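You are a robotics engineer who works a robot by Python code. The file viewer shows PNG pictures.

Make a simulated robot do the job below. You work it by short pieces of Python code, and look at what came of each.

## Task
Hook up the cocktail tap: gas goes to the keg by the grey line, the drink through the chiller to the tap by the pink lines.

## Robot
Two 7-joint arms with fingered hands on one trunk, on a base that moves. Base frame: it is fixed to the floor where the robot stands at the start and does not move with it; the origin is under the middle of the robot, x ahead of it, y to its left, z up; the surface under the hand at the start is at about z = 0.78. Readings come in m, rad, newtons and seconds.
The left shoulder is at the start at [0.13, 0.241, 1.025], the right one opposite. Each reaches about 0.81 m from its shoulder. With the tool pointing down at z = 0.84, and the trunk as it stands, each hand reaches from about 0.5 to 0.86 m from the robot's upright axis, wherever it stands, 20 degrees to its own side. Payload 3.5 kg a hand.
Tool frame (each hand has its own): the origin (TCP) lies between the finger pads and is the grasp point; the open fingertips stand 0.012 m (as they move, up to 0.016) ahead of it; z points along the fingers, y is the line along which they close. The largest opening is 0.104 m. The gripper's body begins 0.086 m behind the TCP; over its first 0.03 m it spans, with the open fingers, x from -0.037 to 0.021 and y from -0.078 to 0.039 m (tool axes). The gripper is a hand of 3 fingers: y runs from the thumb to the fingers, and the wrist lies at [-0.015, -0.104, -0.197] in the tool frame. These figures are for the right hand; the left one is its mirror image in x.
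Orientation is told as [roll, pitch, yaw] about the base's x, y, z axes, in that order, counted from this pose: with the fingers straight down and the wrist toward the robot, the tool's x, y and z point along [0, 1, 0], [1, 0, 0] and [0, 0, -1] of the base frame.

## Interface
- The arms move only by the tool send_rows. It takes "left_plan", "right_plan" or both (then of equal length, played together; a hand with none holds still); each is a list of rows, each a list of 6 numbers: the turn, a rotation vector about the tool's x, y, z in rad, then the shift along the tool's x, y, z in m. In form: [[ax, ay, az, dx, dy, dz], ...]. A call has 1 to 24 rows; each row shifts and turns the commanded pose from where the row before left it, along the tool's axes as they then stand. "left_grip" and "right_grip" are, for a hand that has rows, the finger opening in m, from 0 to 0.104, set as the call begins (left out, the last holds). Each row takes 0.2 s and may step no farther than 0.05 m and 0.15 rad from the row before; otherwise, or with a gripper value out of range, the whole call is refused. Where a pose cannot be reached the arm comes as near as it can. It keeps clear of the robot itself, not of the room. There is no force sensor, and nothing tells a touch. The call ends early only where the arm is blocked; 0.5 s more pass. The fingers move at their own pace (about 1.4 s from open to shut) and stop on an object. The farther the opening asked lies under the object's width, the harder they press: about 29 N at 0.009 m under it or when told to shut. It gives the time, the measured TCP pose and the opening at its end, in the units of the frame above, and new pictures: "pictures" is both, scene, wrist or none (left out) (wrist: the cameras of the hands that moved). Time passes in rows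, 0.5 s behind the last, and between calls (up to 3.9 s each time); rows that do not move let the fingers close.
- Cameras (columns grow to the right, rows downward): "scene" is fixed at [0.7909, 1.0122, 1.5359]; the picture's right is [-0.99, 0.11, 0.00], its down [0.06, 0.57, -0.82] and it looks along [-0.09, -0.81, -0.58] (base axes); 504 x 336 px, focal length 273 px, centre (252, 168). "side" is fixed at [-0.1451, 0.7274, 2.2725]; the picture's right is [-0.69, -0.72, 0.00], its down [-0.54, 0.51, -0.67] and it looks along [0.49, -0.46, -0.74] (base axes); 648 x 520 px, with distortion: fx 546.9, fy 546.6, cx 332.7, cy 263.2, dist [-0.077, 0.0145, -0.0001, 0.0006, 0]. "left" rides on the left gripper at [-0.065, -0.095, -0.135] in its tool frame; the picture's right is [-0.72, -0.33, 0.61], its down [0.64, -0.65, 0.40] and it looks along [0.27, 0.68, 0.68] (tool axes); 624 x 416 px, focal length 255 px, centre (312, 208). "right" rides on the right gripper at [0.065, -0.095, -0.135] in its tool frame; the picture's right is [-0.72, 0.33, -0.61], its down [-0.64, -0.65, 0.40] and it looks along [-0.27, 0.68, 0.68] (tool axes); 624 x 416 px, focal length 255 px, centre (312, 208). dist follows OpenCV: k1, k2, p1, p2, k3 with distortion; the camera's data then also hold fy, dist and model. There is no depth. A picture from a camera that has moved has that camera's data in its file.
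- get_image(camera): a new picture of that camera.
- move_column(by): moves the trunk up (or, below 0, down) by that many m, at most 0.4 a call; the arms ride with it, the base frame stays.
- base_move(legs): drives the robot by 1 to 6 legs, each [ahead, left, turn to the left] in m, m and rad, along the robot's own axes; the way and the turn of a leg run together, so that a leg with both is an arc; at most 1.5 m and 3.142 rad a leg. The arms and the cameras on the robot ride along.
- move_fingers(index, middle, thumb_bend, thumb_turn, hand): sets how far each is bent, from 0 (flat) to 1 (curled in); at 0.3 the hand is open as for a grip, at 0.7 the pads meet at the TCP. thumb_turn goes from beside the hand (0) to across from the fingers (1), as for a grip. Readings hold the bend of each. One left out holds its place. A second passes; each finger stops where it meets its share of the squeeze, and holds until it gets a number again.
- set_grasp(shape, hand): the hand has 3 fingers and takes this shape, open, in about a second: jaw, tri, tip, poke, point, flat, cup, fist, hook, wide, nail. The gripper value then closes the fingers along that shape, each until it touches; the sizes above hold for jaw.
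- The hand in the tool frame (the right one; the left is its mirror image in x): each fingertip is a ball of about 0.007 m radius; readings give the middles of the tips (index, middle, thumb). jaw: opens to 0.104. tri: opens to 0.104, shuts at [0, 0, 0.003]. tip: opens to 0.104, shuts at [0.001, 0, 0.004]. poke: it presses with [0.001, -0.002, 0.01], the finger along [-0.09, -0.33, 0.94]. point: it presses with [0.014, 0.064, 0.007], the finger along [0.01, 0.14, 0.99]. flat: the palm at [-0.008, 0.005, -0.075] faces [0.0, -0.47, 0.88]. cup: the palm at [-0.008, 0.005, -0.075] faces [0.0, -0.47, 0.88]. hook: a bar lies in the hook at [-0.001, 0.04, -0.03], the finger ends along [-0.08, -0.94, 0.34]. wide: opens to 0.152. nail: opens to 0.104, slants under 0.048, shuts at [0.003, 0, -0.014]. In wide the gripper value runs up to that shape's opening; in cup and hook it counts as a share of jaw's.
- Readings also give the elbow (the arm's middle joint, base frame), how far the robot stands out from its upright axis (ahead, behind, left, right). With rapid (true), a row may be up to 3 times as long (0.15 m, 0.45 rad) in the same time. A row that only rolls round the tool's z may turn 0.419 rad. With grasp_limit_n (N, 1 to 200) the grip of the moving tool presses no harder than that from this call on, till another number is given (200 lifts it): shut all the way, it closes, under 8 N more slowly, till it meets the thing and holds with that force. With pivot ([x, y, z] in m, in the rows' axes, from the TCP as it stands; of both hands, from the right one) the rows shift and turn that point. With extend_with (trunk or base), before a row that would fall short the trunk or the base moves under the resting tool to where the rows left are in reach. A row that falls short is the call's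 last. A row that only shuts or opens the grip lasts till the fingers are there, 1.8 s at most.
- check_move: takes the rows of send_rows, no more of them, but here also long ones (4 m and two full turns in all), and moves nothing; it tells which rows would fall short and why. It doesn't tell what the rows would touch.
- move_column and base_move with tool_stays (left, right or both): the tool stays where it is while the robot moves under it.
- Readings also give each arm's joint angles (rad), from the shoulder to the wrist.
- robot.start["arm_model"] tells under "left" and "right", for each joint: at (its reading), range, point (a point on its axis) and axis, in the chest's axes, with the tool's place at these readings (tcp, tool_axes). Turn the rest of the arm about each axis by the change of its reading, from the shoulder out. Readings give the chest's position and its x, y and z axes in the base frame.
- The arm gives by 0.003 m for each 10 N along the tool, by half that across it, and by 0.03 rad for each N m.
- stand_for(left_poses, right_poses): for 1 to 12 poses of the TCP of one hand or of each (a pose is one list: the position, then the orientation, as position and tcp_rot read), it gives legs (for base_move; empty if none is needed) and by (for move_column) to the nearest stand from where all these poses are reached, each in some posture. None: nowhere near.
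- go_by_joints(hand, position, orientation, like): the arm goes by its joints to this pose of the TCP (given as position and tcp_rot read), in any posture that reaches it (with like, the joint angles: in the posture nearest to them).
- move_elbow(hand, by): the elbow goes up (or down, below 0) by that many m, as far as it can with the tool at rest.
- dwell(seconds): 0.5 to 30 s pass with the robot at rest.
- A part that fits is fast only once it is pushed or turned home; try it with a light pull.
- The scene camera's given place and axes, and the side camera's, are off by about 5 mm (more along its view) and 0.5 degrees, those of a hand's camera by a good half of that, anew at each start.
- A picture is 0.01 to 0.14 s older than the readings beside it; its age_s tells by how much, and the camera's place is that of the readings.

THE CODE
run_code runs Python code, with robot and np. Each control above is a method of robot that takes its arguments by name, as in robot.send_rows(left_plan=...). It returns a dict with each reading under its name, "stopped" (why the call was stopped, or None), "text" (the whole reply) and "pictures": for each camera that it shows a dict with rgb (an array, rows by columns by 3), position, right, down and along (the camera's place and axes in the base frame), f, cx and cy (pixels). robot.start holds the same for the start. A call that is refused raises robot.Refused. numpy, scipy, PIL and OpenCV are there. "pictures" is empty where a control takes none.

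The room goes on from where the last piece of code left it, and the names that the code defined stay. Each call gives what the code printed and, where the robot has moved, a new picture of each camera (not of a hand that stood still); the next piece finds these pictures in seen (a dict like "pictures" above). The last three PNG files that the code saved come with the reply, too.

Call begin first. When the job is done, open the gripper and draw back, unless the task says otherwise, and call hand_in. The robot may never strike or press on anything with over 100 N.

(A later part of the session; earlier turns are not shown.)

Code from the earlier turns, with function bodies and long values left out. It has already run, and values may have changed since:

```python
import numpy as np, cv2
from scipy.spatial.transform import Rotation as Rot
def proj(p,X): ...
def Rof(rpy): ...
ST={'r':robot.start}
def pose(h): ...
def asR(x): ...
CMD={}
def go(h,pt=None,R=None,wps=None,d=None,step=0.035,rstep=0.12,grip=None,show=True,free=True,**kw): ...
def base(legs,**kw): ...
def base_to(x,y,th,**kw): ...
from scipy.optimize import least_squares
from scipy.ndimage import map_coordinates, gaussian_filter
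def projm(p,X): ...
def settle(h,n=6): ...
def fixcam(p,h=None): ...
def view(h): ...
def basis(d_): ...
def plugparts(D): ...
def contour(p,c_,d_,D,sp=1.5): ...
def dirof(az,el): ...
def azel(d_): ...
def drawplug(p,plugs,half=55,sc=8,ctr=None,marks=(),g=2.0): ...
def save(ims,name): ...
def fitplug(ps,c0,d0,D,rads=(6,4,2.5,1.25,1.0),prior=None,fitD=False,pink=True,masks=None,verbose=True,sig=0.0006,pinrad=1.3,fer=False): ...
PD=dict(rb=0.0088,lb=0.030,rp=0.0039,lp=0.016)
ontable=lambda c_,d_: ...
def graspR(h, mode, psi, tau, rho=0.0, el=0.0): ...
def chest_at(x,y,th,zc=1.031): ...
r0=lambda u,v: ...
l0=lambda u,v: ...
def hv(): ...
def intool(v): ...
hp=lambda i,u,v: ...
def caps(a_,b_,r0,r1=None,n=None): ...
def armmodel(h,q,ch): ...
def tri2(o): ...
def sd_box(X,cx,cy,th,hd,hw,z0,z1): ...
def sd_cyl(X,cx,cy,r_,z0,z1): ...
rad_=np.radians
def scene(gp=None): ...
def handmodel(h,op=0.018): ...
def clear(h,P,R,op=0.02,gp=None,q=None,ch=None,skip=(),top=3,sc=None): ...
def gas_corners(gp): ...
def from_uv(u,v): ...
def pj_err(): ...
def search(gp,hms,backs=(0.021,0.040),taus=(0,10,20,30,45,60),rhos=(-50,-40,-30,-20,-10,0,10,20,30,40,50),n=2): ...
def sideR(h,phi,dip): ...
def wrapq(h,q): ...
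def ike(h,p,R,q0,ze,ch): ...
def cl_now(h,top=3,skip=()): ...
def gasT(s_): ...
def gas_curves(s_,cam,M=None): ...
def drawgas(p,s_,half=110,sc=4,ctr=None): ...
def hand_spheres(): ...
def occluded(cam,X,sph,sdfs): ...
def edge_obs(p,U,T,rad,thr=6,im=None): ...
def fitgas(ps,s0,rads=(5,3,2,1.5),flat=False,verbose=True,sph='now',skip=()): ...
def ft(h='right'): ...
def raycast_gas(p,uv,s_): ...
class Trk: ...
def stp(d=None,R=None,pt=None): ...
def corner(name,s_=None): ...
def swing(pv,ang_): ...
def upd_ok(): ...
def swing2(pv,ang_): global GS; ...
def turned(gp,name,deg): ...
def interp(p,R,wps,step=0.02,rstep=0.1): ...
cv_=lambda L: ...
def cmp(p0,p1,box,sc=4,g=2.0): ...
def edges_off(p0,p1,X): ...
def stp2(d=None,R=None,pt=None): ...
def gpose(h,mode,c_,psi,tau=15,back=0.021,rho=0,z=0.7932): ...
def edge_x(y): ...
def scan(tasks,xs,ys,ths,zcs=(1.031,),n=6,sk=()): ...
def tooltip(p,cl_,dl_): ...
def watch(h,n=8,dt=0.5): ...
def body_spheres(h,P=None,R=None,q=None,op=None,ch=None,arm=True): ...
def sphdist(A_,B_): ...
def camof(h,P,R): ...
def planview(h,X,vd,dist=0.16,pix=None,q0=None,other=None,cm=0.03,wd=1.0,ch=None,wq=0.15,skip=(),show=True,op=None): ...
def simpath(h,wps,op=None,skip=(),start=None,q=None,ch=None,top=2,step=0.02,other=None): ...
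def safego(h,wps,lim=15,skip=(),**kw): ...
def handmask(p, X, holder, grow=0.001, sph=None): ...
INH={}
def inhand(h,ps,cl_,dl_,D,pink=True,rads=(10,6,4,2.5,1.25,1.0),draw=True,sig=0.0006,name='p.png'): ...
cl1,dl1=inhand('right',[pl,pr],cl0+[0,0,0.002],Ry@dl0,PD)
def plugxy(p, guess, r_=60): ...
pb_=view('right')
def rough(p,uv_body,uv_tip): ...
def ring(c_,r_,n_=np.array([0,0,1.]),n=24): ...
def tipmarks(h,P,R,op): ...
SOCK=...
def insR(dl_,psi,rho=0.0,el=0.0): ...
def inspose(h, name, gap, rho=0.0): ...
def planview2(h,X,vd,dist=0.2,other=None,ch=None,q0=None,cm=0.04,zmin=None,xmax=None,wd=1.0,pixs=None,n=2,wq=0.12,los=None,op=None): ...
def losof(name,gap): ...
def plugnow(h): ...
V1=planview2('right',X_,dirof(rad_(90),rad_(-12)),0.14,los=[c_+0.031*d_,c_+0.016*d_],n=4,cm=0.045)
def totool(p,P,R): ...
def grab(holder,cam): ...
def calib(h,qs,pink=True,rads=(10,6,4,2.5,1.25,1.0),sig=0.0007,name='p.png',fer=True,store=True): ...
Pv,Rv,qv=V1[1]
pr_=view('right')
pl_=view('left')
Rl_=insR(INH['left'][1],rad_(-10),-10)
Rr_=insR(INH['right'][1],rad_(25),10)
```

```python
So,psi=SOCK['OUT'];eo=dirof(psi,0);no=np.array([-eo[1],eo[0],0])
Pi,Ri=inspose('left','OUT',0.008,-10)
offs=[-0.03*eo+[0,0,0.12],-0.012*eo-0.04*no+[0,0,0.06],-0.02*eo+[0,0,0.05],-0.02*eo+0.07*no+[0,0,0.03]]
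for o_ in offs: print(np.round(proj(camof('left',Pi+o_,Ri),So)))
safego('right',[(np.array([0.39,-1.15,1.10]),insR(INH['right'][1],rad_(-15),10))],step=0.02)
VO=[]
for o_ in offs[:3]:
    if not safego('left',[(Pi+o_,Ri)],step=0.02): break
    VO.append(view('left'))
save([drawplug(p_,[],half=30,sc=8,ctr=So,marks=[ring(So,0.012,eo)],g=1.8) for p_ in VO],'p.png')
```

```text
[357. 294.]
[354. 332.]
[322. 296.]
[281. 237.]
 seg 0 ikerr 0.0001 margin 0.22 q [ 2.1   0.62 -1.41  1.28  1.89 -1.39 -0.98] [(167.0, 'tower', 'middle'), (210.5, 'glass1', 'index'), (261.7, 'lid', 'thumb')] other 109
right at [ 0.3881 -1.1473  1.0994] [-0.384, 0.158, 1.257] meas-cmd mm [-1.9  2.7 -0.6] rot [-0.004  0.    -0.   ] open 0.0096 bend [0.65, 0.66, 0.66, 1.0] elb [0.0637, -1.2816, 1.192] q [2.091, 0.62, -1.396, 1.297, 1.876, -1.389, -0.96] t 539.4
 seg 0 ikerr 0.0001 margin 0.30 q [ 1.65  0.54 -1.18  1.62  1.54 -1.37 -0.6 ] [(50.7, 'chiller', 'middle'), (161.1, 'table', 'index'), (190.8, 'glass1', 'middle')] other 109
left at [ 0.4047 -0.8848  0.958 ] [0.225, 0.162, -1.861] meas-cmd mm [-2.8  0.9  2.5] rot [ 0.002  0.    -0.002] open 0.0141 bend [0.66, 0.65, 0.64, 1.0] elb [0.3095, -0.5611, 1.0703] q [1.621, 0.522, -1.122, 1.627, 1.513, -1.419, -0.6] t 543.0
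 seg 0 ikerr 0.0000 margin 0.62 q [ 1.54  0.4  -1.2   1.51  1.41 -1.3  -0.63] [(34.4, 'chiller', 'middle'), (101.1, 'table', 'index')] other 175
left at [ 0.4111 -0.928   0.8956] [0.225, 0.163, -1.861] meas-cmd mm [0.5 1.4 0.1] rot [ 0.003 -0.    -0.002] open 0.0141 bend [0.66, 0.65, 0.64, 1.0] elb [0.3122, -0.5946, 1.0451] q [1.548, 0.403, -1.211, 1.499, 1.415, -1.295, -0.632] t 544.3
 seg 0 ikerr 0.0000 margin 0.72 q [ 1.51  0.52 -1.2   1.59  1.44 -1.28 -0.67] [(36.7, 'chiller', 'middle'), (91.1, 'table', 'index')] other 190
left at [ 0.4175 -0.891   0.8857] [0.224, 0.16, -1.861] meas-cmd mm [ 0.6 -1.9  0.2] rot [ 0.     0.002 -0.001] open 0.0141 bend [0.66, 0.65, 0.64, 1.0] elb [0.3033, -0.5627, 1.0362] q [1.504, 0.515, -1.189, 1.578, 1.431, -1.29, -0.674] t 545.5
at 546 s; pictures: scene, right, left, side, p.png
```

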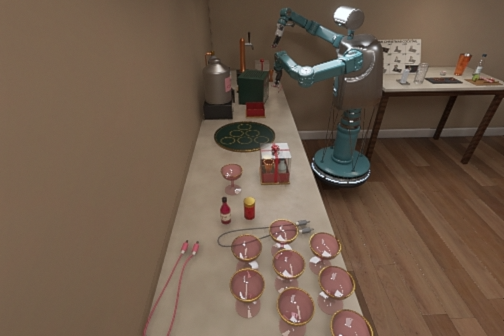

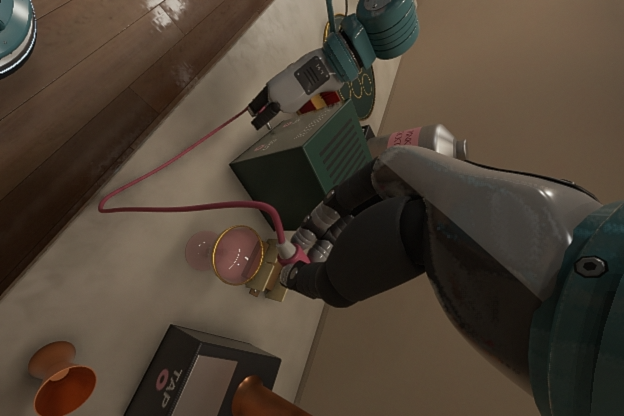

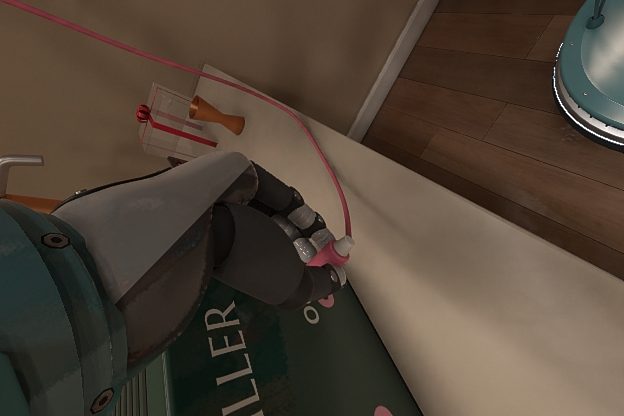

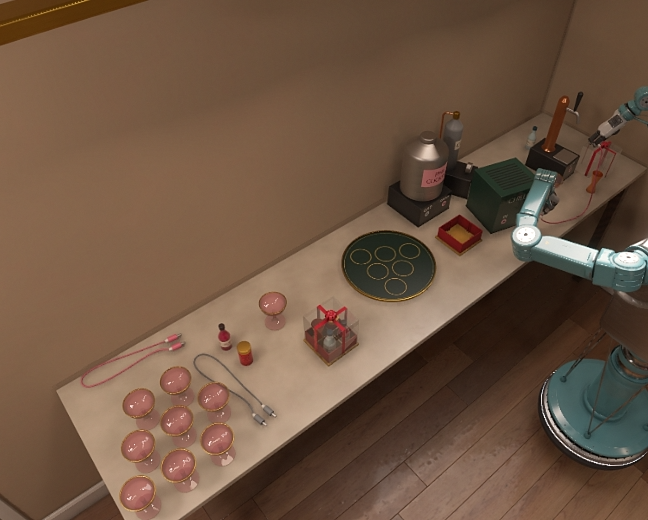

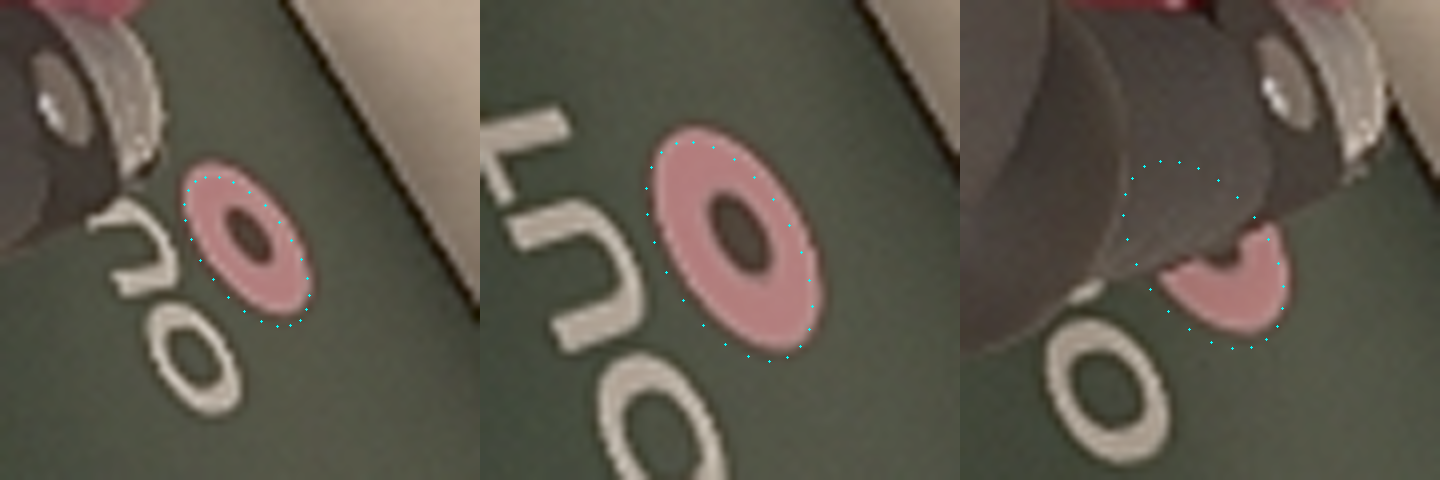

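```python
def fitring(ps,S0,psi,ro=0.012,ri=0.0045,rads=(3,2,1.25),sig=0.0006,fitr=False,verbose=True,masks=None,prior=None):
    e_=dirof(psi,0);nv=len(ps);z=np.r_[S0,ro,ri,np.zeros(3*nv)];z0=z.copy()
    ims=[gaussian_filter(p['rgb'].astype(float),(0.5,0.5,0)) for p in ps];U0=ring(np.zeros(3),1.0,e_,n=48)
    for rad in rads:
        obs=[]
        for pi,(p,im) in enumerate(zip(ps,ims)):
            L=[]
            for k in(0,1):
                if k==1 and rad>1.3: continue
                U=projm(p,z[:3]+z[5+3*pi:8+3*pi]+z[3+k]*U0);T=np.roll(U,-1,0)-np.roll(U,1,0)
                ok,q,N=edge_obs(p,U,T,rad,thr=8,im=im)
                m=p.get('mask') if masks is None else masks[pi]
                if m is not None: ok&=~m[np.clip(U[:,1].round().astype(int),0,415),np.clip(U[:,0].round().astype(int),0,623)]
                if k==1: ok[1::2]=False
                L.append(np.c_[np.full(ok.sum(),k),U0[ok],q[ok],N[ok]])
            obs.append(np.concatenate(L))
        def f(z):
            out=[]
            for pi,(p,o) in enumerate(zip(ps,obs)):
                if not len(o): continue
                U=projm(p,z[:3]+z[5+3*pi:8+3*pi]+z[3+o[:,0].astype(int)][:,None]*o[:,1:4]);e=((U-o[:,4:6])*o[:,6:8]).sum(1)/0.35;k=max(1.2,rad*0.8)
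                out.append(np.sign(e)*k*np.sqrt(np.log1p((e/k)**2)))
            out+=[(z[:3]-z0[:3])/0.005,(z[3:5]-z0[3:5])/(0.001 if fitr else 1e-6),z[5:]/(sig if nv>1 else 1e-6)]
            if prior: out.append(np.atleast_1d(prior(z[:3])))
            return np.concatenate(out)
        so=least_squares(f,z,x_scale=0.001,max_nfev=20);z=so.x
    n=sum(map(len,obs));fitring.off=z[5:].reshape(-1,3)
    if verbose: print('ring',np.round(z[:3],4),'r',np.round(z[3:5],4),'n',[len(o) for o in obs],'med %.2f'%(np.median(np.abs(so.fun[:n]))*0.35),np.round(fitring.off*1000,1).tolist())
    return z[:3]
def viewm(cam,X):
    p_=view(cam);p_['mask']=handmask(p_,X,cam,grow=0.002);return p_
VO=VO[:2]
for o_ in (-0.015*eo-0.07*no+[0,0,0.01],-0.02*eo+0.05*no+[0,0,0.09]):
    print(np.round(proj(camof('left',Pi+o_,Ri),So)))
for o_ in (-0.012*eo-0.07*no+[0,0,0.015],):
    if not safego('left',[(Pi+o_,Ri)],step=0.02): break
    VO.append(viewm('left',So))
So1=fitring(VO,So,psi,fitr=True)
save([drawplug(p_,[],half=30,sc=8,ctr=So,marks=[ring(So1+o_,0.012,eo),ring(So1+o_,0.0045,eo)],g=1.8) for p_,o_ in zip(VO,fitring.off)],'p.png')
```

```text
[331. 392.]
[326. 254.]
 seg 0 ikerr 0.0000 margin 0.73 q [ 1.48  0.33 -1.26  1.45  1.33 -1.21 -0.61] [(38.0, 'chiller', 'middle'), (56.1, 'table', 'index')] other 182
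left at [ 0.4004 -0.9577  0.851 ] [0.223, 0.165, -1.861] meas-cmd mm [ 0.2 -0.1  0.5] rot [ 0.005  0.001 -0.001] open 0.0141 bend [0.66, 0.65, 0.64, 1.0] elb [0.302, -0.6208, 1.0216] q [1.475, 0.321, -1.244, 1.443, 1.325, -1.229, -0.618] t 546.8
ring [ 0.4741 -0.9113  0.8281] r [0.0121 0.0046] n [72, 72, 72] med 0.17 [[0.1, -0.5, 0.3], [0.2, 0.4, -0.1], [-0.3, 0.0, -0.2]]
at 547 s; pictures: scene, left, side, p.png
```

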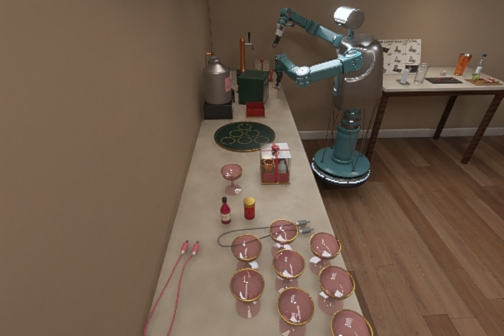

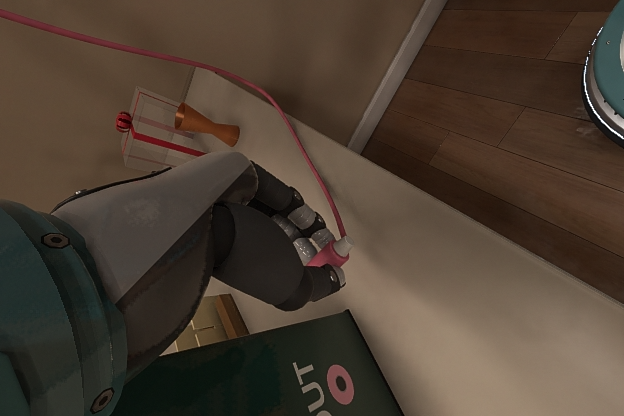

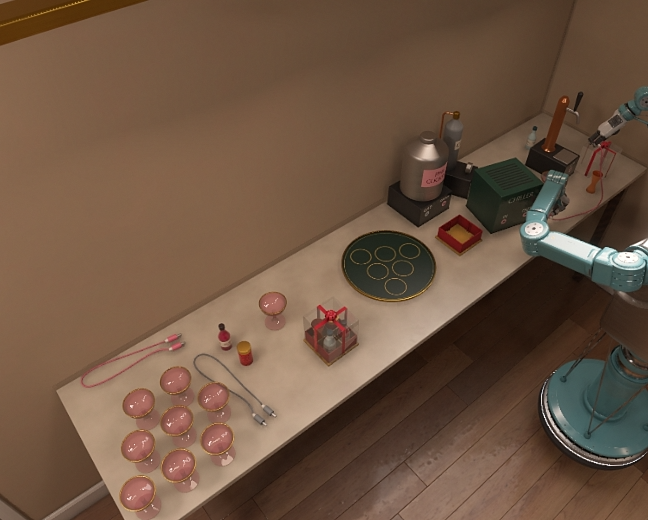

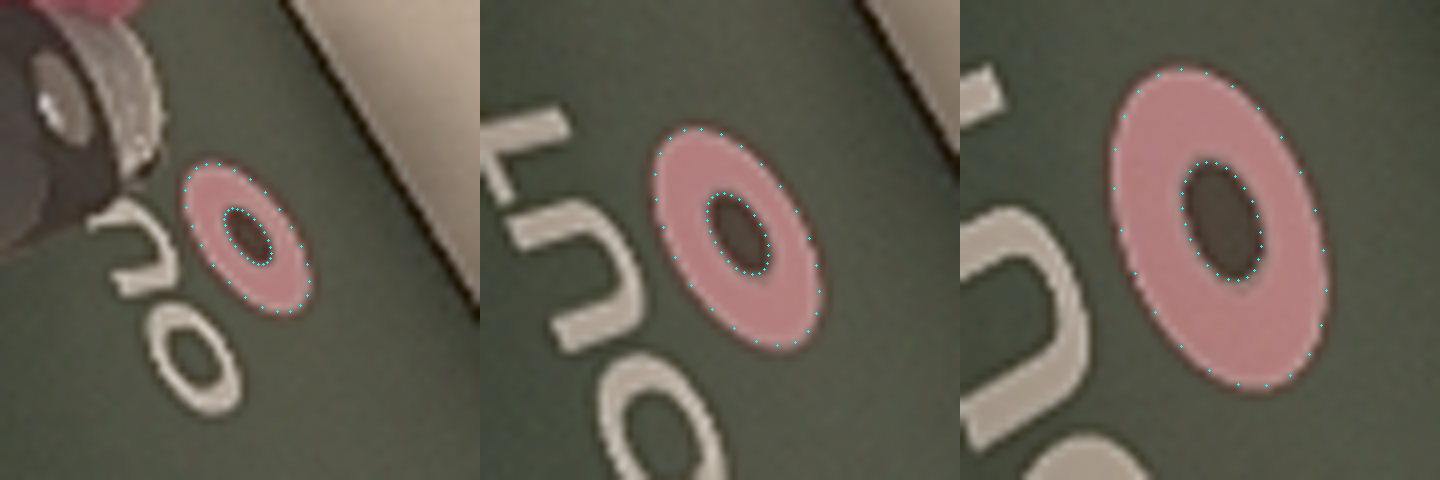

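```python
SOCK['OUT']=(So1,psi)
Pi,Ri=inspose('left','OUT',0.008,-10)
safego('left',[(Pi-0.012*eo,Ri)],step=0.015);settle('left',2)
go('left',Pi,Ri,step=0.004,free=False);cl_now('left')
Xo=So1-eo*0.008
V1=planview2('right',Xo,dirof(rad_(50),rad_(-30)),0.22,los=losof('OUT',0.008),zmin=0.94,n=4,xmax=0.5)
V2=planview2('right',Xo,dirof(rad_(45),rad_(-65)),0.22,los=losof('OUT',0.008),zmin=0.94,n=4,xmax=0.5)
```

```text
seg 0 ikerr 0.0000 margin 0.77 q [ 1.42  0.5  -1.22  1.52  1.37 -1.2  -0.73] [(34.2, 'chiller', 'middle'), (39.2, 'table', 'index')] other 199
left at [ 0.4229 -0.8918  0.8332] [0.225, 0.161, -1.861] meas-cmd mm [-0.5  1.3 -0.4] rot [ 0.001  0.    -0.002] open 0.0141 bend [0.66, 0.65, 0.64, 1.0] elb [0.2984, -0.5614, 1.015] q [1.426, 0.506, -1.234, 1.524, 1.384, -1.196, -0.731] t 548.4
left at [ 0.4358 -0.8963  0.831 ] [0.22, 0.163, -1.86] meas-cmd mm [ 1.1  1.  -2.6] rot [0.004 0.005 0.   ] open 0.0142 bend [0.66, 0.65, 0.64, 1.0] elb [0.3011, -0.5747, 1.0157] q [1.431, 0.471, -1.23, 1.447, 1.395, -1.196, -0.775] t 550.9
   clear [(21.6, 'chiller', 'middle'), (36.6, 'table', 'index'), (129.6, 'glass1', 'middle')]
view right P [ 0.405 -0.952  0.978] rpy [-0.94 -0.56  1.99] q [ 1.05  0.29 -0.54  1.44  1.9  -1.15 -1.77] pix [108. 325.] dist 0.273 az/el [ 51. -27.] cost 0.94 occ [0 0 1] [(39.4, 'chiller', 'thumb'), (133.4, 'glass1', 'thumb')] other 37
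view right P [ 0.409 -0.97   0.97 ] rpy [-1.11 -0.11  1.91] q [ 1.2   0.55 -0.89  1.72  1.73 -0.8  -1.8 ] pix [160. 217.] dist 0.292 az/el [ 50. -27.] cost 1.12 occ [0 0 1] [(39.0, 'chiller', 'middle'), (126.7, 'glass1', 'thumb')] other 37
view right P [ 0.496 -1.046  0.937] rpy [-0.64 -0.55  1.  ] q [ 1.24  0.54 -1.02  1.56  0.98 -0.46 -0.44] pix [103. 117.] dist 0.250 az/el [ 49. -28.] cost 1.43 occ [0 1 1] [(39.1, 'chiller', 'index'), (42.1, 'glass1', 'thumb')] other 97
view right P [ 0.484 -1.083  0.943] rpy [-0.85  0.73  1.22] q [ 1.76  0.26 -1.49  1.35  0.97 -1.29 -0.93] pix [388.  60.] dist 0.297 az/el [ 52. -44.] cost 1.49 occ [0 0 1] [(34.4, 'chiller', 'palm'), (38.0, 'glass1', 'index')] other 69
view right P [ 0.428 -1.053  0.933] rpy [-0.17  0.49  0.3 ] q [ 1.94  0.06 -1.69  0.85  1.59 -1.45  0.1 ] pix [223.  83.] dist 0.280 az/el [ 38. -66.] cost 1.02 occ [0 0 1] [(37.9, 'chiller', 'index'), (44.3, 'glass1', 'middle')] other 86
view right P [ 0.496 -0.907  1.017] rpy [-0.25 -0.33  1.26] q [ 1.72  0.09 -1.15  0.93  1.8  -1.   -0.91] pix [ 97. 327.] dist 0.297 az/el [ 42. -63.] cost 1.19 occ [0 0 1] [(35.6, 'chiller', 'thumb'), (187.7, 'glass1', 'thumb')] other 34
view right P [ 0.491 -0.936  1.016] rpy [-0.45  0.04  1.41] q [ 1.88  0.08 -1.34  0.96  1.71 -1.11 -1.  ] pix [151. 217.] dist 0.318 az/el [ 43. -63.] cost 1.49 occ [0 0 1] [(35.1, 'chiller', 'index'), (171.6, 'glass1', 'thumb')] other 39
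view right P [ 0.508 -0.948  1.02 ] rpy [-0.89  0.06  1.36] q [ 1.78  0.26 -1.37  1.41  1.16 -0.82 -0.73] pix [101. 117.] dist 0.279 az/el [ 40. -56.] cost 1.75 occ [0 1 1] [(38.1, 'chiller', 'index'), (168.1, 'glass1', 'thumb')] other 38
at 551 s; pictures: scene, left, side
```

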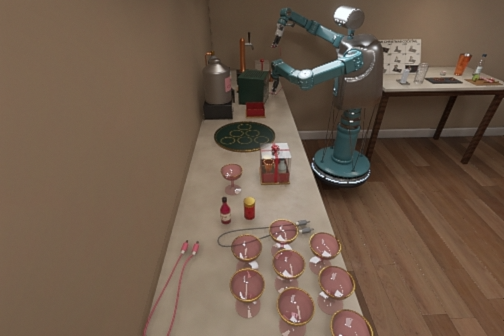

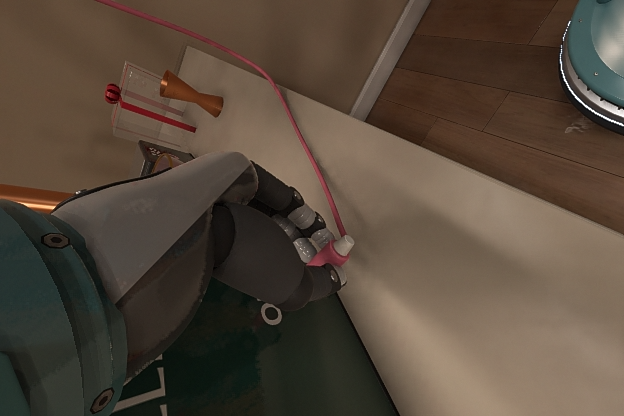

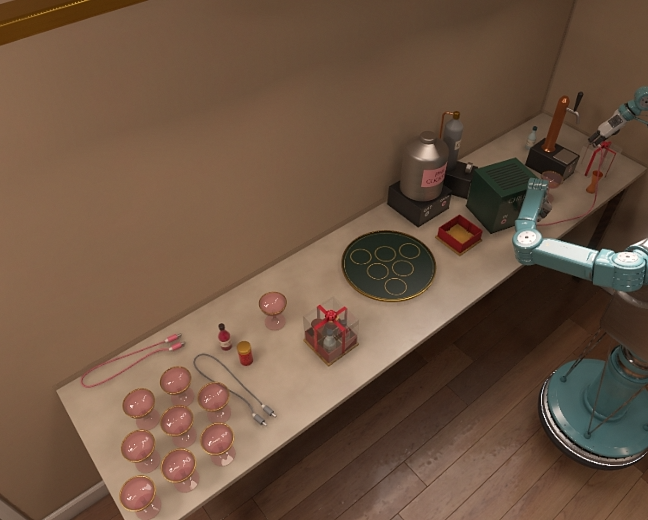

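```python
def evalview(h,P,R,X):
    cam=camof(h,np.array(P),asR(R));d_=X-cam['position'];print(P,'pix',np.round(proj(cam,X)),'dist %.3f'%np.linalg.norm(d_),'az/el',np.round(np.degrees(azel(d_/np.linalg.norm(d_)))))
for P_,r_ in (([0.43,-1.02,0.94],[-0.7,-0.1,1.35]),([0.44,-1.02,0.93],[-0.8,-0.3,1.3]),([0.43,-1.02,0.95],[-0.4,0.0,1.2])):
    evalview('right',P_,r_,Xo)
Pv,Rv=np.array([0.43,-1.025,0.94]),Rof([-0.7,-0.1,1.35])
safego('right',[(Pv+[-0.03,-0.03,0.06],Rv),(Pv,Rv)],step=0.015,lim=25)
pr=viewm('right',Xo)
save(drawplug(pr,[(*plugnow('left'),PD)],half=40,sc=10,ctr=Xo,marks=[ring(So1,0.012,eo),ring(So1,0.0046,eo)],g=2.2),'p.png')
```

```text
[0.43, -1.02, 0.94] pix [237. 174.] dist 0.308 az/el [ 43. -32.]
[0.44, -1.02, 0.93] pix [208. 164.] dist 0.284 az/el [ 43. -25.]
[0.43, -1.02, 0.95] pix [251. 182.] dist 0.323 az/el [ 43. -43.]
 seg 0 ikerr 0.0001 margin 0.68 q [ 1.79  0.78 -1.43  1.83  1.52 -0.72 -0.77] [(95.3, 'chiller', 'middle'), (120.4, 'glass1', 'thumb'), (189.1, 'tower', 'thumb')] other 115
 seg 1 ikerr 0.0000 margin 0.70 q [ 1.69  0.65 -1.48  1.72  1.37 -0.62 -0.73] [(35.7, 'chiller', 'middle'), (69.1, 'glass1', 'thumb')] other 51
right at [ 0.4302 -1.0219  0.9425] [-0.699, -0.101, 1.352] meas-cmd mm [0.2 3.1 2.5] rot [0.001 0.001 0.002] open 0.0092 bend [0.65, 0.66, 0.67, 1.0] elb [0.0746, -1.289, 1.0848] q [1.71, 0.646, -1.501, 1.721, 1.384, -0.614, -0.719] t 554.3
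at 554 s; pictures: scene, right, side, p.png
```

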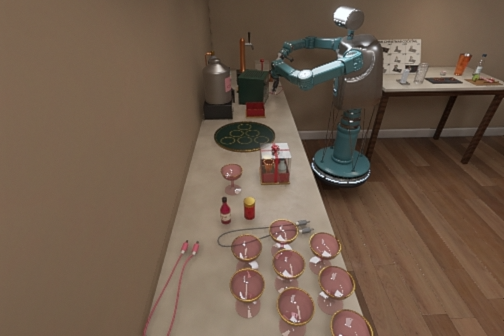

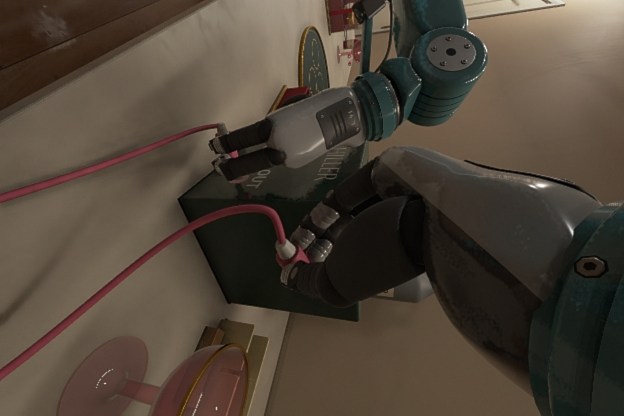

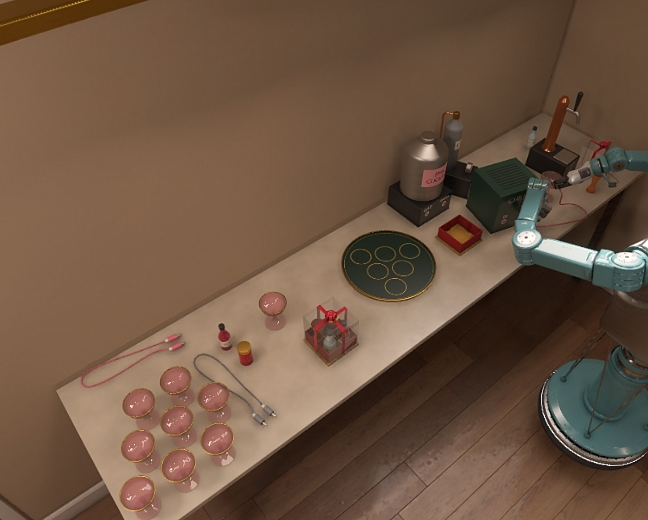

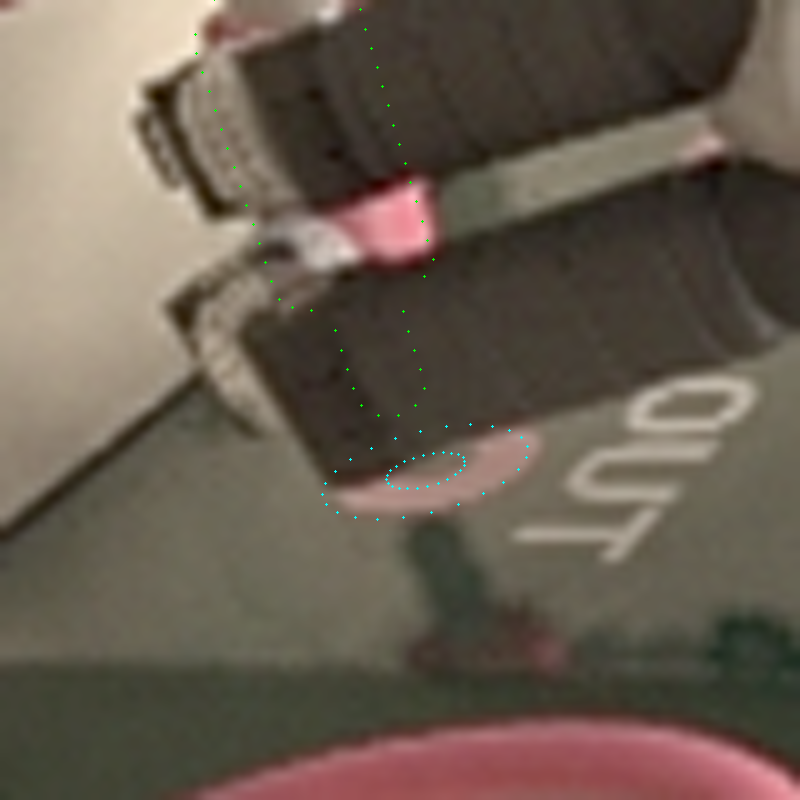

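```python
V1=planview2('right',Xo,dirof(rad_(64),rad_(-30)),0.26,los=losof('OUT',0.008),zmin=0.94,n=5,xmax=0.49,wd=3,cm=0.03,pixs=[(220,150),(150,150),(230,90),(173,220),(300,90)])
```

```text
view right P [ 0.492 -1.022  0.969] rpy [-0.86 -0.37  1.63] q [ 1.28  0.37 -0.75  1.26  1.76 -0.92 -1.67] pix [148. 149.] dist 0.288 az/el [ 64. -30.] cost 0.08 occ [0 0 0] [(28.9, 'chiller', 'index'), (80.7, 'glass1', 'thumb')] other 87
view right P [ 0.491 -1.026  0.975] rpy [-1.19  0.08  1.67] q [ 1.45  0.56 -1.18  1.52  1.59 -0.57 -1.73] pix [228.  87.] dist 0.292 az/el [ 64. -30.] cost 0.09 occ [0 0 0] [(29.4, 'chiller', 'middle'), (90.5, 'glass1', 'thumb')] other 71
view right P [ 0.487 -1.023  0.937] rpy [-0.31 -0.6   1.33] q [ 1.33  0.25 -0.67  0.92  1.84 -1.14 -1.41] pix [168. 219.] dist 0.290 az/el [ 64. -30.] cost 0.10 occ [0 0 0] [(29.1, 'chiller', 'middle'), (49.1, 'glass1', 'thumb')] other 82
view right P [ 0.489 -1.034  0.938] rpy [-0.73 -0.2   1.58] q [ 1.4   0.4  -0.95  1.22  1.72 -0.95 -1.56] pix [216. 147.] dist 0.296 az/el [ 64. -30.] cost 0.12 occ [0 0 0] [(28.9, 'chiller', 'middle'), (49.3, 'glass1', 'thumb')] other 73
view right P [ 0.495 -1.045  0.951] rpy [-1.17  0.31  1.6 ] q [ 1.61  0.57 -1.42  1.55  1.29 -0.57 -1.45] pix [300.  92.] dist 0.298 az/el [ 63. -29.] cost 0.80 occ [0 0 1] [(28.3, 'chiller', 'middle'), (60.1, 'glass1', 'index')] other 68
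at 554 s; pictures: none, as the robot has not moved
```

```python
Pv,Rv,_=V1[0]
safego('right',[(Pv+[-0.02,-0.01,0.01],Rv),(Pv,Rv)],step=0.012,lim=20)
pr=view('right')
save(drawplug(pr,[(*plugnow('left'),PD)],half=40,sc=10,ctr=Xo,marks=[ring(So1,0.012,eo),ring(So1,0.0046,eo)],g=2.2),'p.png')
```

```text
seg 0 ikerr 0.0003 margin 0.82 q [ 1.42  0.55 -1.05  1.37  2.04 -0.74 -1.69] [(37.7, 'chiller', 'middle'), (71.7, 'glass1', 'thumb')] other 60
 seg 1 ikerr 0.0000 margin 0.82 q [ 1.42  0.47 -1.05  1.26  2.04 -0.75 -1.74] [(28.9, 'chiller', 'index'), (80.7, 'glass1', 'thumb')] other 87
right at [ 0.49   -1.0217  0.9675] [-0.865, -0.375, 1.629] meas-cmd mm [-2.   0.3 -1.4] rot [ 0.003 -0.002 -0.001] open 0.0092 bend [0.66, 0.67, 0.67, 1.0] elb [0.0886, -1.2534, 1.0258] q [1.443, 0.49, -1.115, 1.269, 2.11, -0.71, -1.773] t 556.3
at 556 s; pictures: scene, right, side, p.png
```

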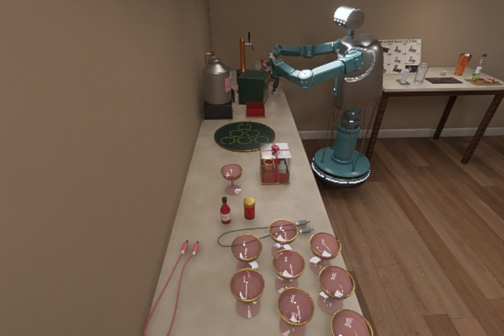

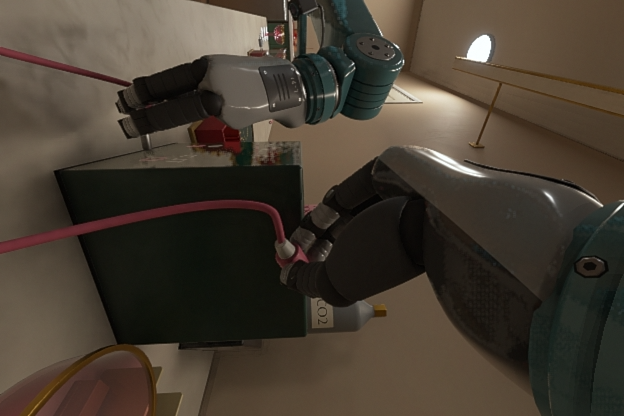

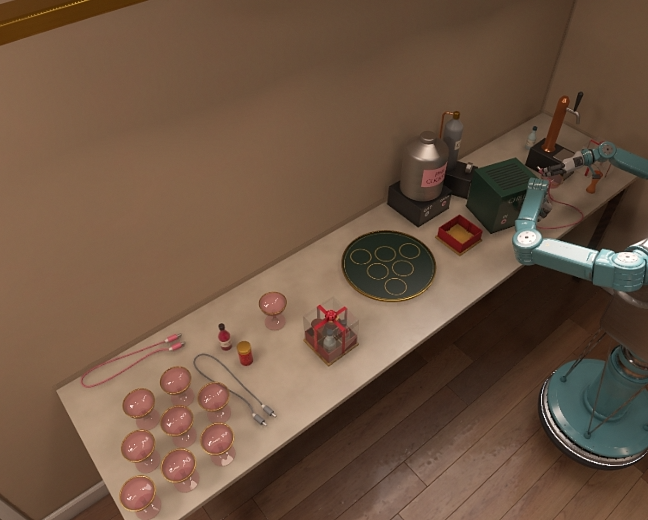

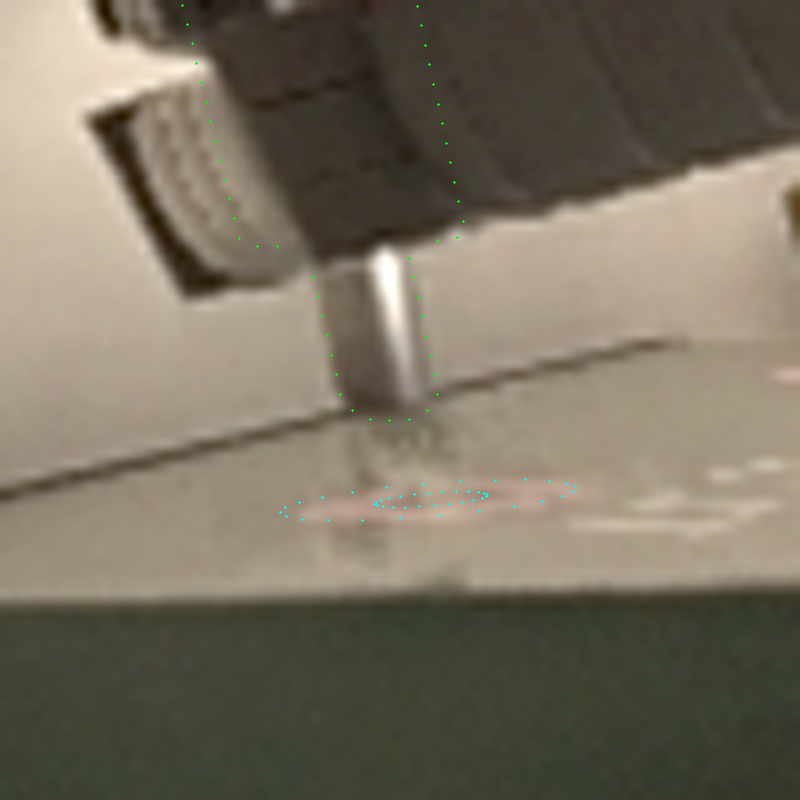

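```python
def tiperr(h,name):
    S_,psi_=SOCK[name];e_=dirof(psi_,0);n_=np.array([-e_[1],e_[0],0]);c_,d_=plugnow(h);t_=c_+0.031*d_-S_
    az_,el_=azel(d_);return np.array([t_@e_,t_@n_,t_[2]]),np.degrees([az_-psi_,el_])
def axes_(name):
    e_=dirof(SOCK[name][1],0);return np.array([e_,[-e_[1],e_[0],0],[0,0,1.]])
def trim(h,name,gap,bias=(0,0),n=6,k=0.6,tol=0.0007):
    A_=axes_(name);prev=None
    for i in range(n):
        e_,an=tiperr(h,name);e_=e_-np.r_[-gap,bias]
        print('  err mm',np.round(e_*1000,1),'ang',np.round(an,1))
        if prev is not None and np.abs((e_+prev)/2)[1:].max()<tol and abs(e_[0])<0.002: break
        prev=e_;go(h,d=-k*(e_@A_),show=False,free=False)
def look(cam,h,name,half=36,sc=10,g=2.2):
    p_=view(cam);S_,psi_=SOCK[name];e_=dirof(psi_,0)
    return p_,drawplug(p_,[(*plugnow(h),INH[h][2])],half=half,sc=sc,ctr=S_-0.008*e_,marks=[ring(S_,0.012,e_),ring(S_,0.0046,e_)],g=g)
trim('left','OUT',0.004,bias=(0,0.0004))
pr,im=look('right','left','OUT');save(im,'p.png')
```

```text
err mm [-3.4  1.3 -2.7] ang [ 0.  -0.2]
  err mm [-1.2 -2.  -0.5] ang [ 0.  -0.2]
  err mm [-0.5 -1.1  0.9] ang [ 0.  -0.2]
  err mm [-0.4  1.9 -0.7] ang [ 0.  -0.2]
at 558 s; pictures: scene, left, side, p.png
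```

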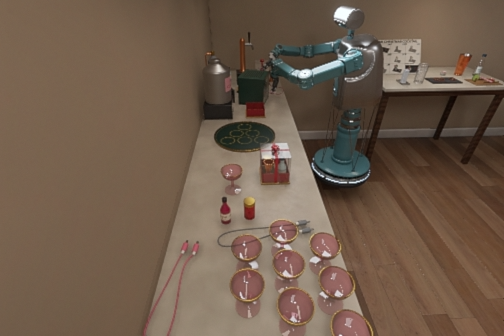

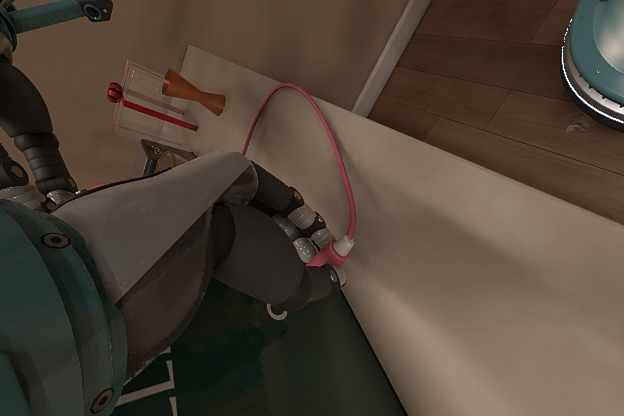

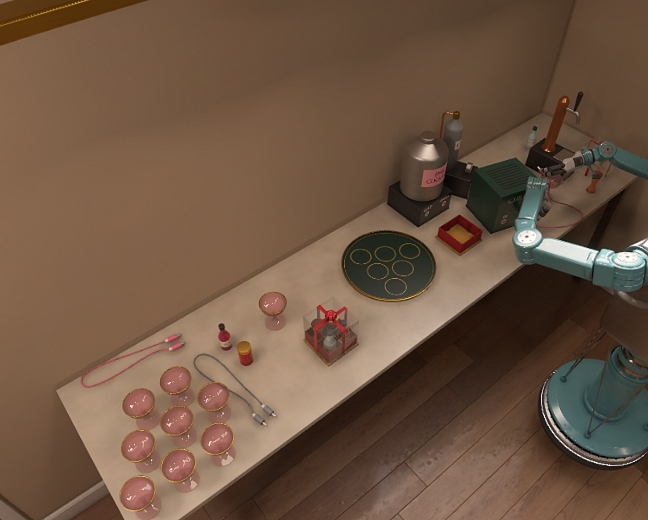

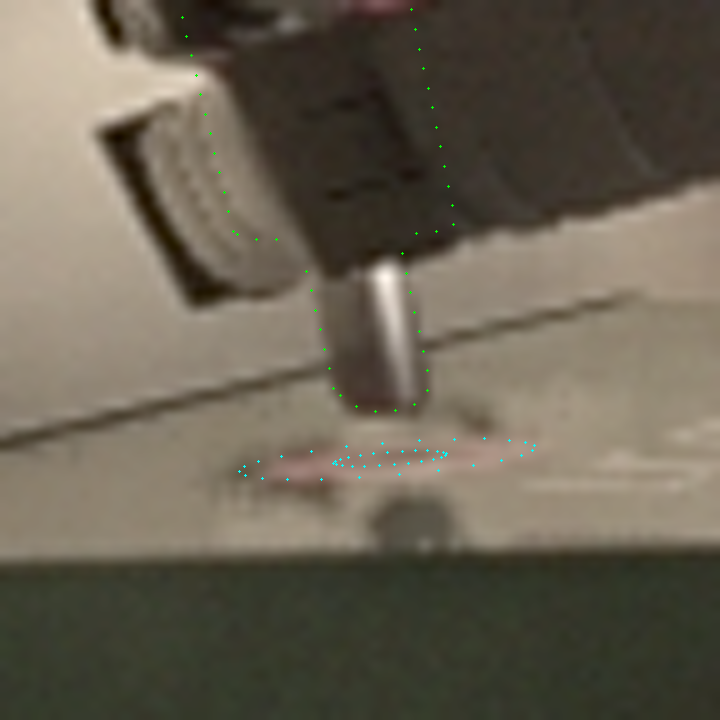

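```python
def push(h,name,steps,cam,ds=0.002,lat=(0,0),half=30,sc=6,own=True):
    A_=axes_(name);ims=[];io=[]
    for i in range(steps):
        go(h,d=np.r_[ds,lat]@A_,show=False,free=False)
        e_,an=tiperr(h,name);cp,cR=CMD[h];pm,Rm=pose(h)
        print('tip mm',np.round(e_*1000,1),'ang',np.round(an,1),'cmd-meas',np.round(A_@(cp-pm)*1000,1),'open',ST['r'][h+'_opening'],np.round(np.array(ST['r'][h+'_fingertips'])[:,0]*1000,1))
        if cam: ims.append(look(cam,h,name,half,sc)[1])
        if own:
            p_=view(h);io.append(drawplug(p_,[(*tooltip(p_,*INH[h][:2]),INH[h][2])],half=half+6,sc=5,g=2.2))
    if cam: save(ims,'p.png')
    if own: save(io,'o.png')
push('left','OUT',4,'right')
```

```text
tip mm [-0.9  1.   0.5] ang [ 0.  -0.2] cmd-meas [-2.   0.1  0.8] open 0.0141 [-5.7 11.   0.4]
tip mm [-0.4  0.5  0.9] ang [ 0.  -0.2] cmd-meas [-0.6  0.6  0.4] open 0.014 [-5.7 11.  -1.5]
tip mm [-0.1  0.6 -0.2] ang [ 0.  -0.3] cmd-meas [1.2 0.4 1.4] open 0.014 [-6.8 11.  -1.5]
tip mm [ 1.3 -0.4  1.2] ang [0.3 0. ] cmd-meas [1.8 1.6 0.2] open 0.0142 [-4.4 11.  -1.5]
at 560 s; pictures: scene, left, side, p.png, o.png
```

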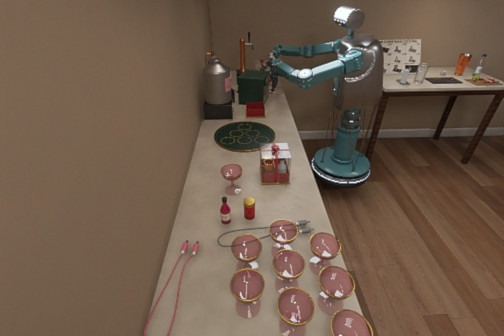

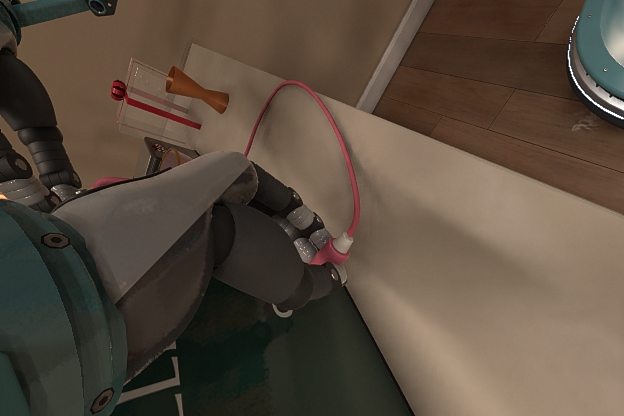

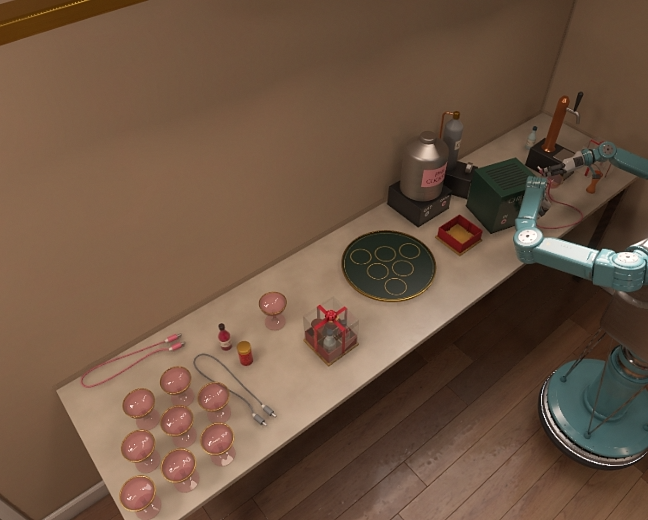

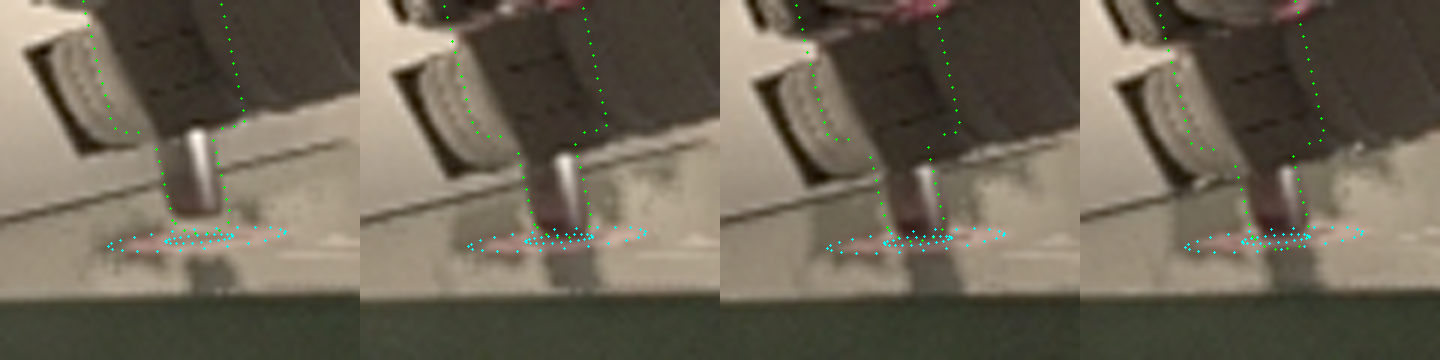

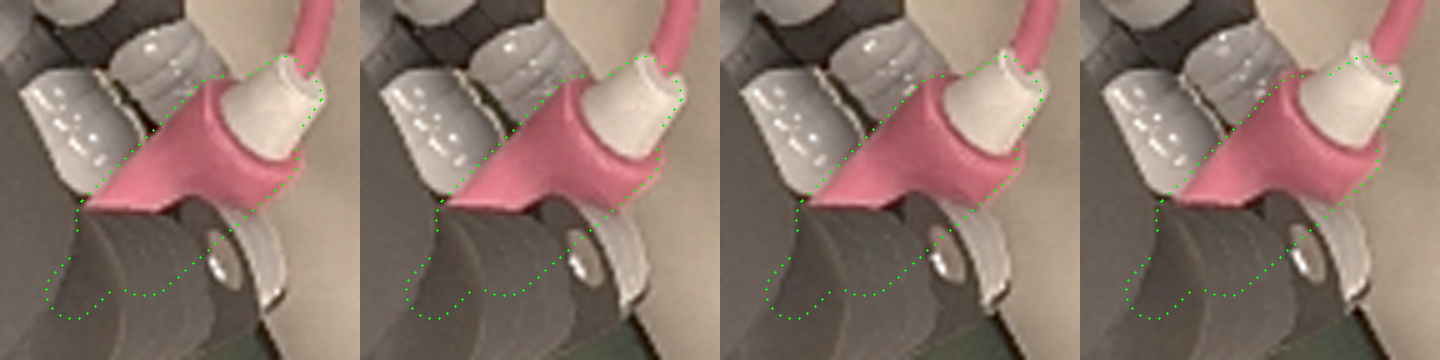

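```python
go('left',d=-0.006*eo,step=0.003,free=False);print(tiperr('left','OUT'))
prA,imA=look('right','left','OUT')
V2=planview2('right',Xo,dirof(rad_(62),rad_(-68)),0.25,los=losof('OUT',0.004)[:2],zmin=0.93,n=5,wd=3,cm=0.03,pixs=[(120,320),(150,150),(230,90),(173,220),(90,110),(70,230)])
V3=planview2('right',Xo,dirof(rad_(62),rad_(-3)),0.22,los=losof('OUT',0.004)[:2],n=3,wd=3,cm=0.03,pixs=[(120,320),(150,150),(230,90),(173,220),(90,110),(70,230)])
save(imA,'p.png')
```

```text
left at [ 0.4416 -0.8992  0.8339] [0.226, 0.156, -1.854] meas-cmd mm [ 1.8 -1.2 -1.1] rot [-0.004  0.001  0.005] open 0.0141 bend [0.65, 0.65, 0.65, 1.0] elb [0.2998, -0.572, 1.0177] q [1.436, 0.461, -1.22, 1.419, 1.4, -1.196, -0.792] t 561.0
(array([-0.0008,  0.0007,  0.0003]), array([0.3032, 0.0328]))
view right P [ 0.55  -0.906  1.012] rpy [-0.77  0.17  1.63] q [ 1.87 -0.09 -1.38  0.69  1.76 -0.94 -1.54] pix [ 83. 105.] dist 0.271 az/el [ 61. -67.] cost 0.09 occ [0 0] [(29.0, 'chiller', 'index'), (196.9, 'glass1', 'thumb')] other 23
view right P [ 0.528 -0.895  1.008] rpy [-0.53 -0.11  1.59] q [ 1.84 -0.16 -1.23  0.45  1.94 -1.11 -1.54] pix [ 56. 225.] dist 0.275 az/el [ 58. -67.] cost 0.20 occ [0 0] [(29.1, 'chiller', 'index'), (194.1, 'glass1', 'thumb')] other 24
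view right P [ 0.531 -0.918  1.011] rpy [-0.64  0.23  1.68] q [ 1.91 -0.14 -1.39  0.58  1.8  -1.12 -1.58] pix [139. 142.] dist 0.295 az/el [ 60. -67.] cost 0.26 occ [0 0] [(27.9, 'chiller', 'index'), (186.0, 'glass1', 'thumb')] other 27
view right P [ 0.538 -0.932  1.016] rpy [-0.81  0.61  1.78] q [ 1.94 -0.08 -1.48  0.83  1.54 -1.08 -1.63] pix [224.  80.] dist 0.303 az/el [ 62. -67.] cost 0.28 occ [0 0] [(28.7, 'chiller', 'index'), (183.7, 'glass1', 'index')] other 25
view right P [ 0.534 -0.951  1.007] rpy [ 0.07 -0.3   0.81] q [ 1.81 -0.06 -1.16  0.46  1.85 -1.05 -0.72] pix [104. 328.] dist 0.307 az/el [ 58. -67.] cost 0.35 occ [0 0] [(26.7, 'chiller', 'thumb'), (156.8, 'glass1', 'thumb')] other 92
view right P [ 0.487 -1.028  0.939] rpy [-1.43 -0.76  1.85] q [ 0.83  0.03 -0.12  1.16  1.95 -1.02 -2.42] pix [ 91. 111.] dist 0.222 az/el [62. -3.] cost 0.07 occ [0 0] [(29.3, 'glass1', 'thumb'), (30.4, 'table', 'camera')] other 67
view right P [ 0.469 -1.01   0.938] rpy [-1.36 -0.96  2.12] q [ 0.99  0.02 -0.1   0.83  2.07 -1.34 -2.3 ] pix [ 71. 229.] dist 0.226 az/el [62. -3.] cost 0.07 occ [0 0] [(27.7, 'glass1', 'flange'), (29.9, 'table', 'camera')] other 59
view right P [ 0.428 -0.986  0.933] rpy [-1.32 -0.89  2.37] q [ 1.1   0.05 -0.25  0.65  2.15 -1.61 -2.32] pix [119. 318.] dist 0.237 az/el [61. -3.] cost 0.13 occ [0 0] [(29.5, 'chiller', 'middle'), (29.5, 'glass1', 'flange')] other 27
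at 561 s; pictures: scene, side, p.png
```

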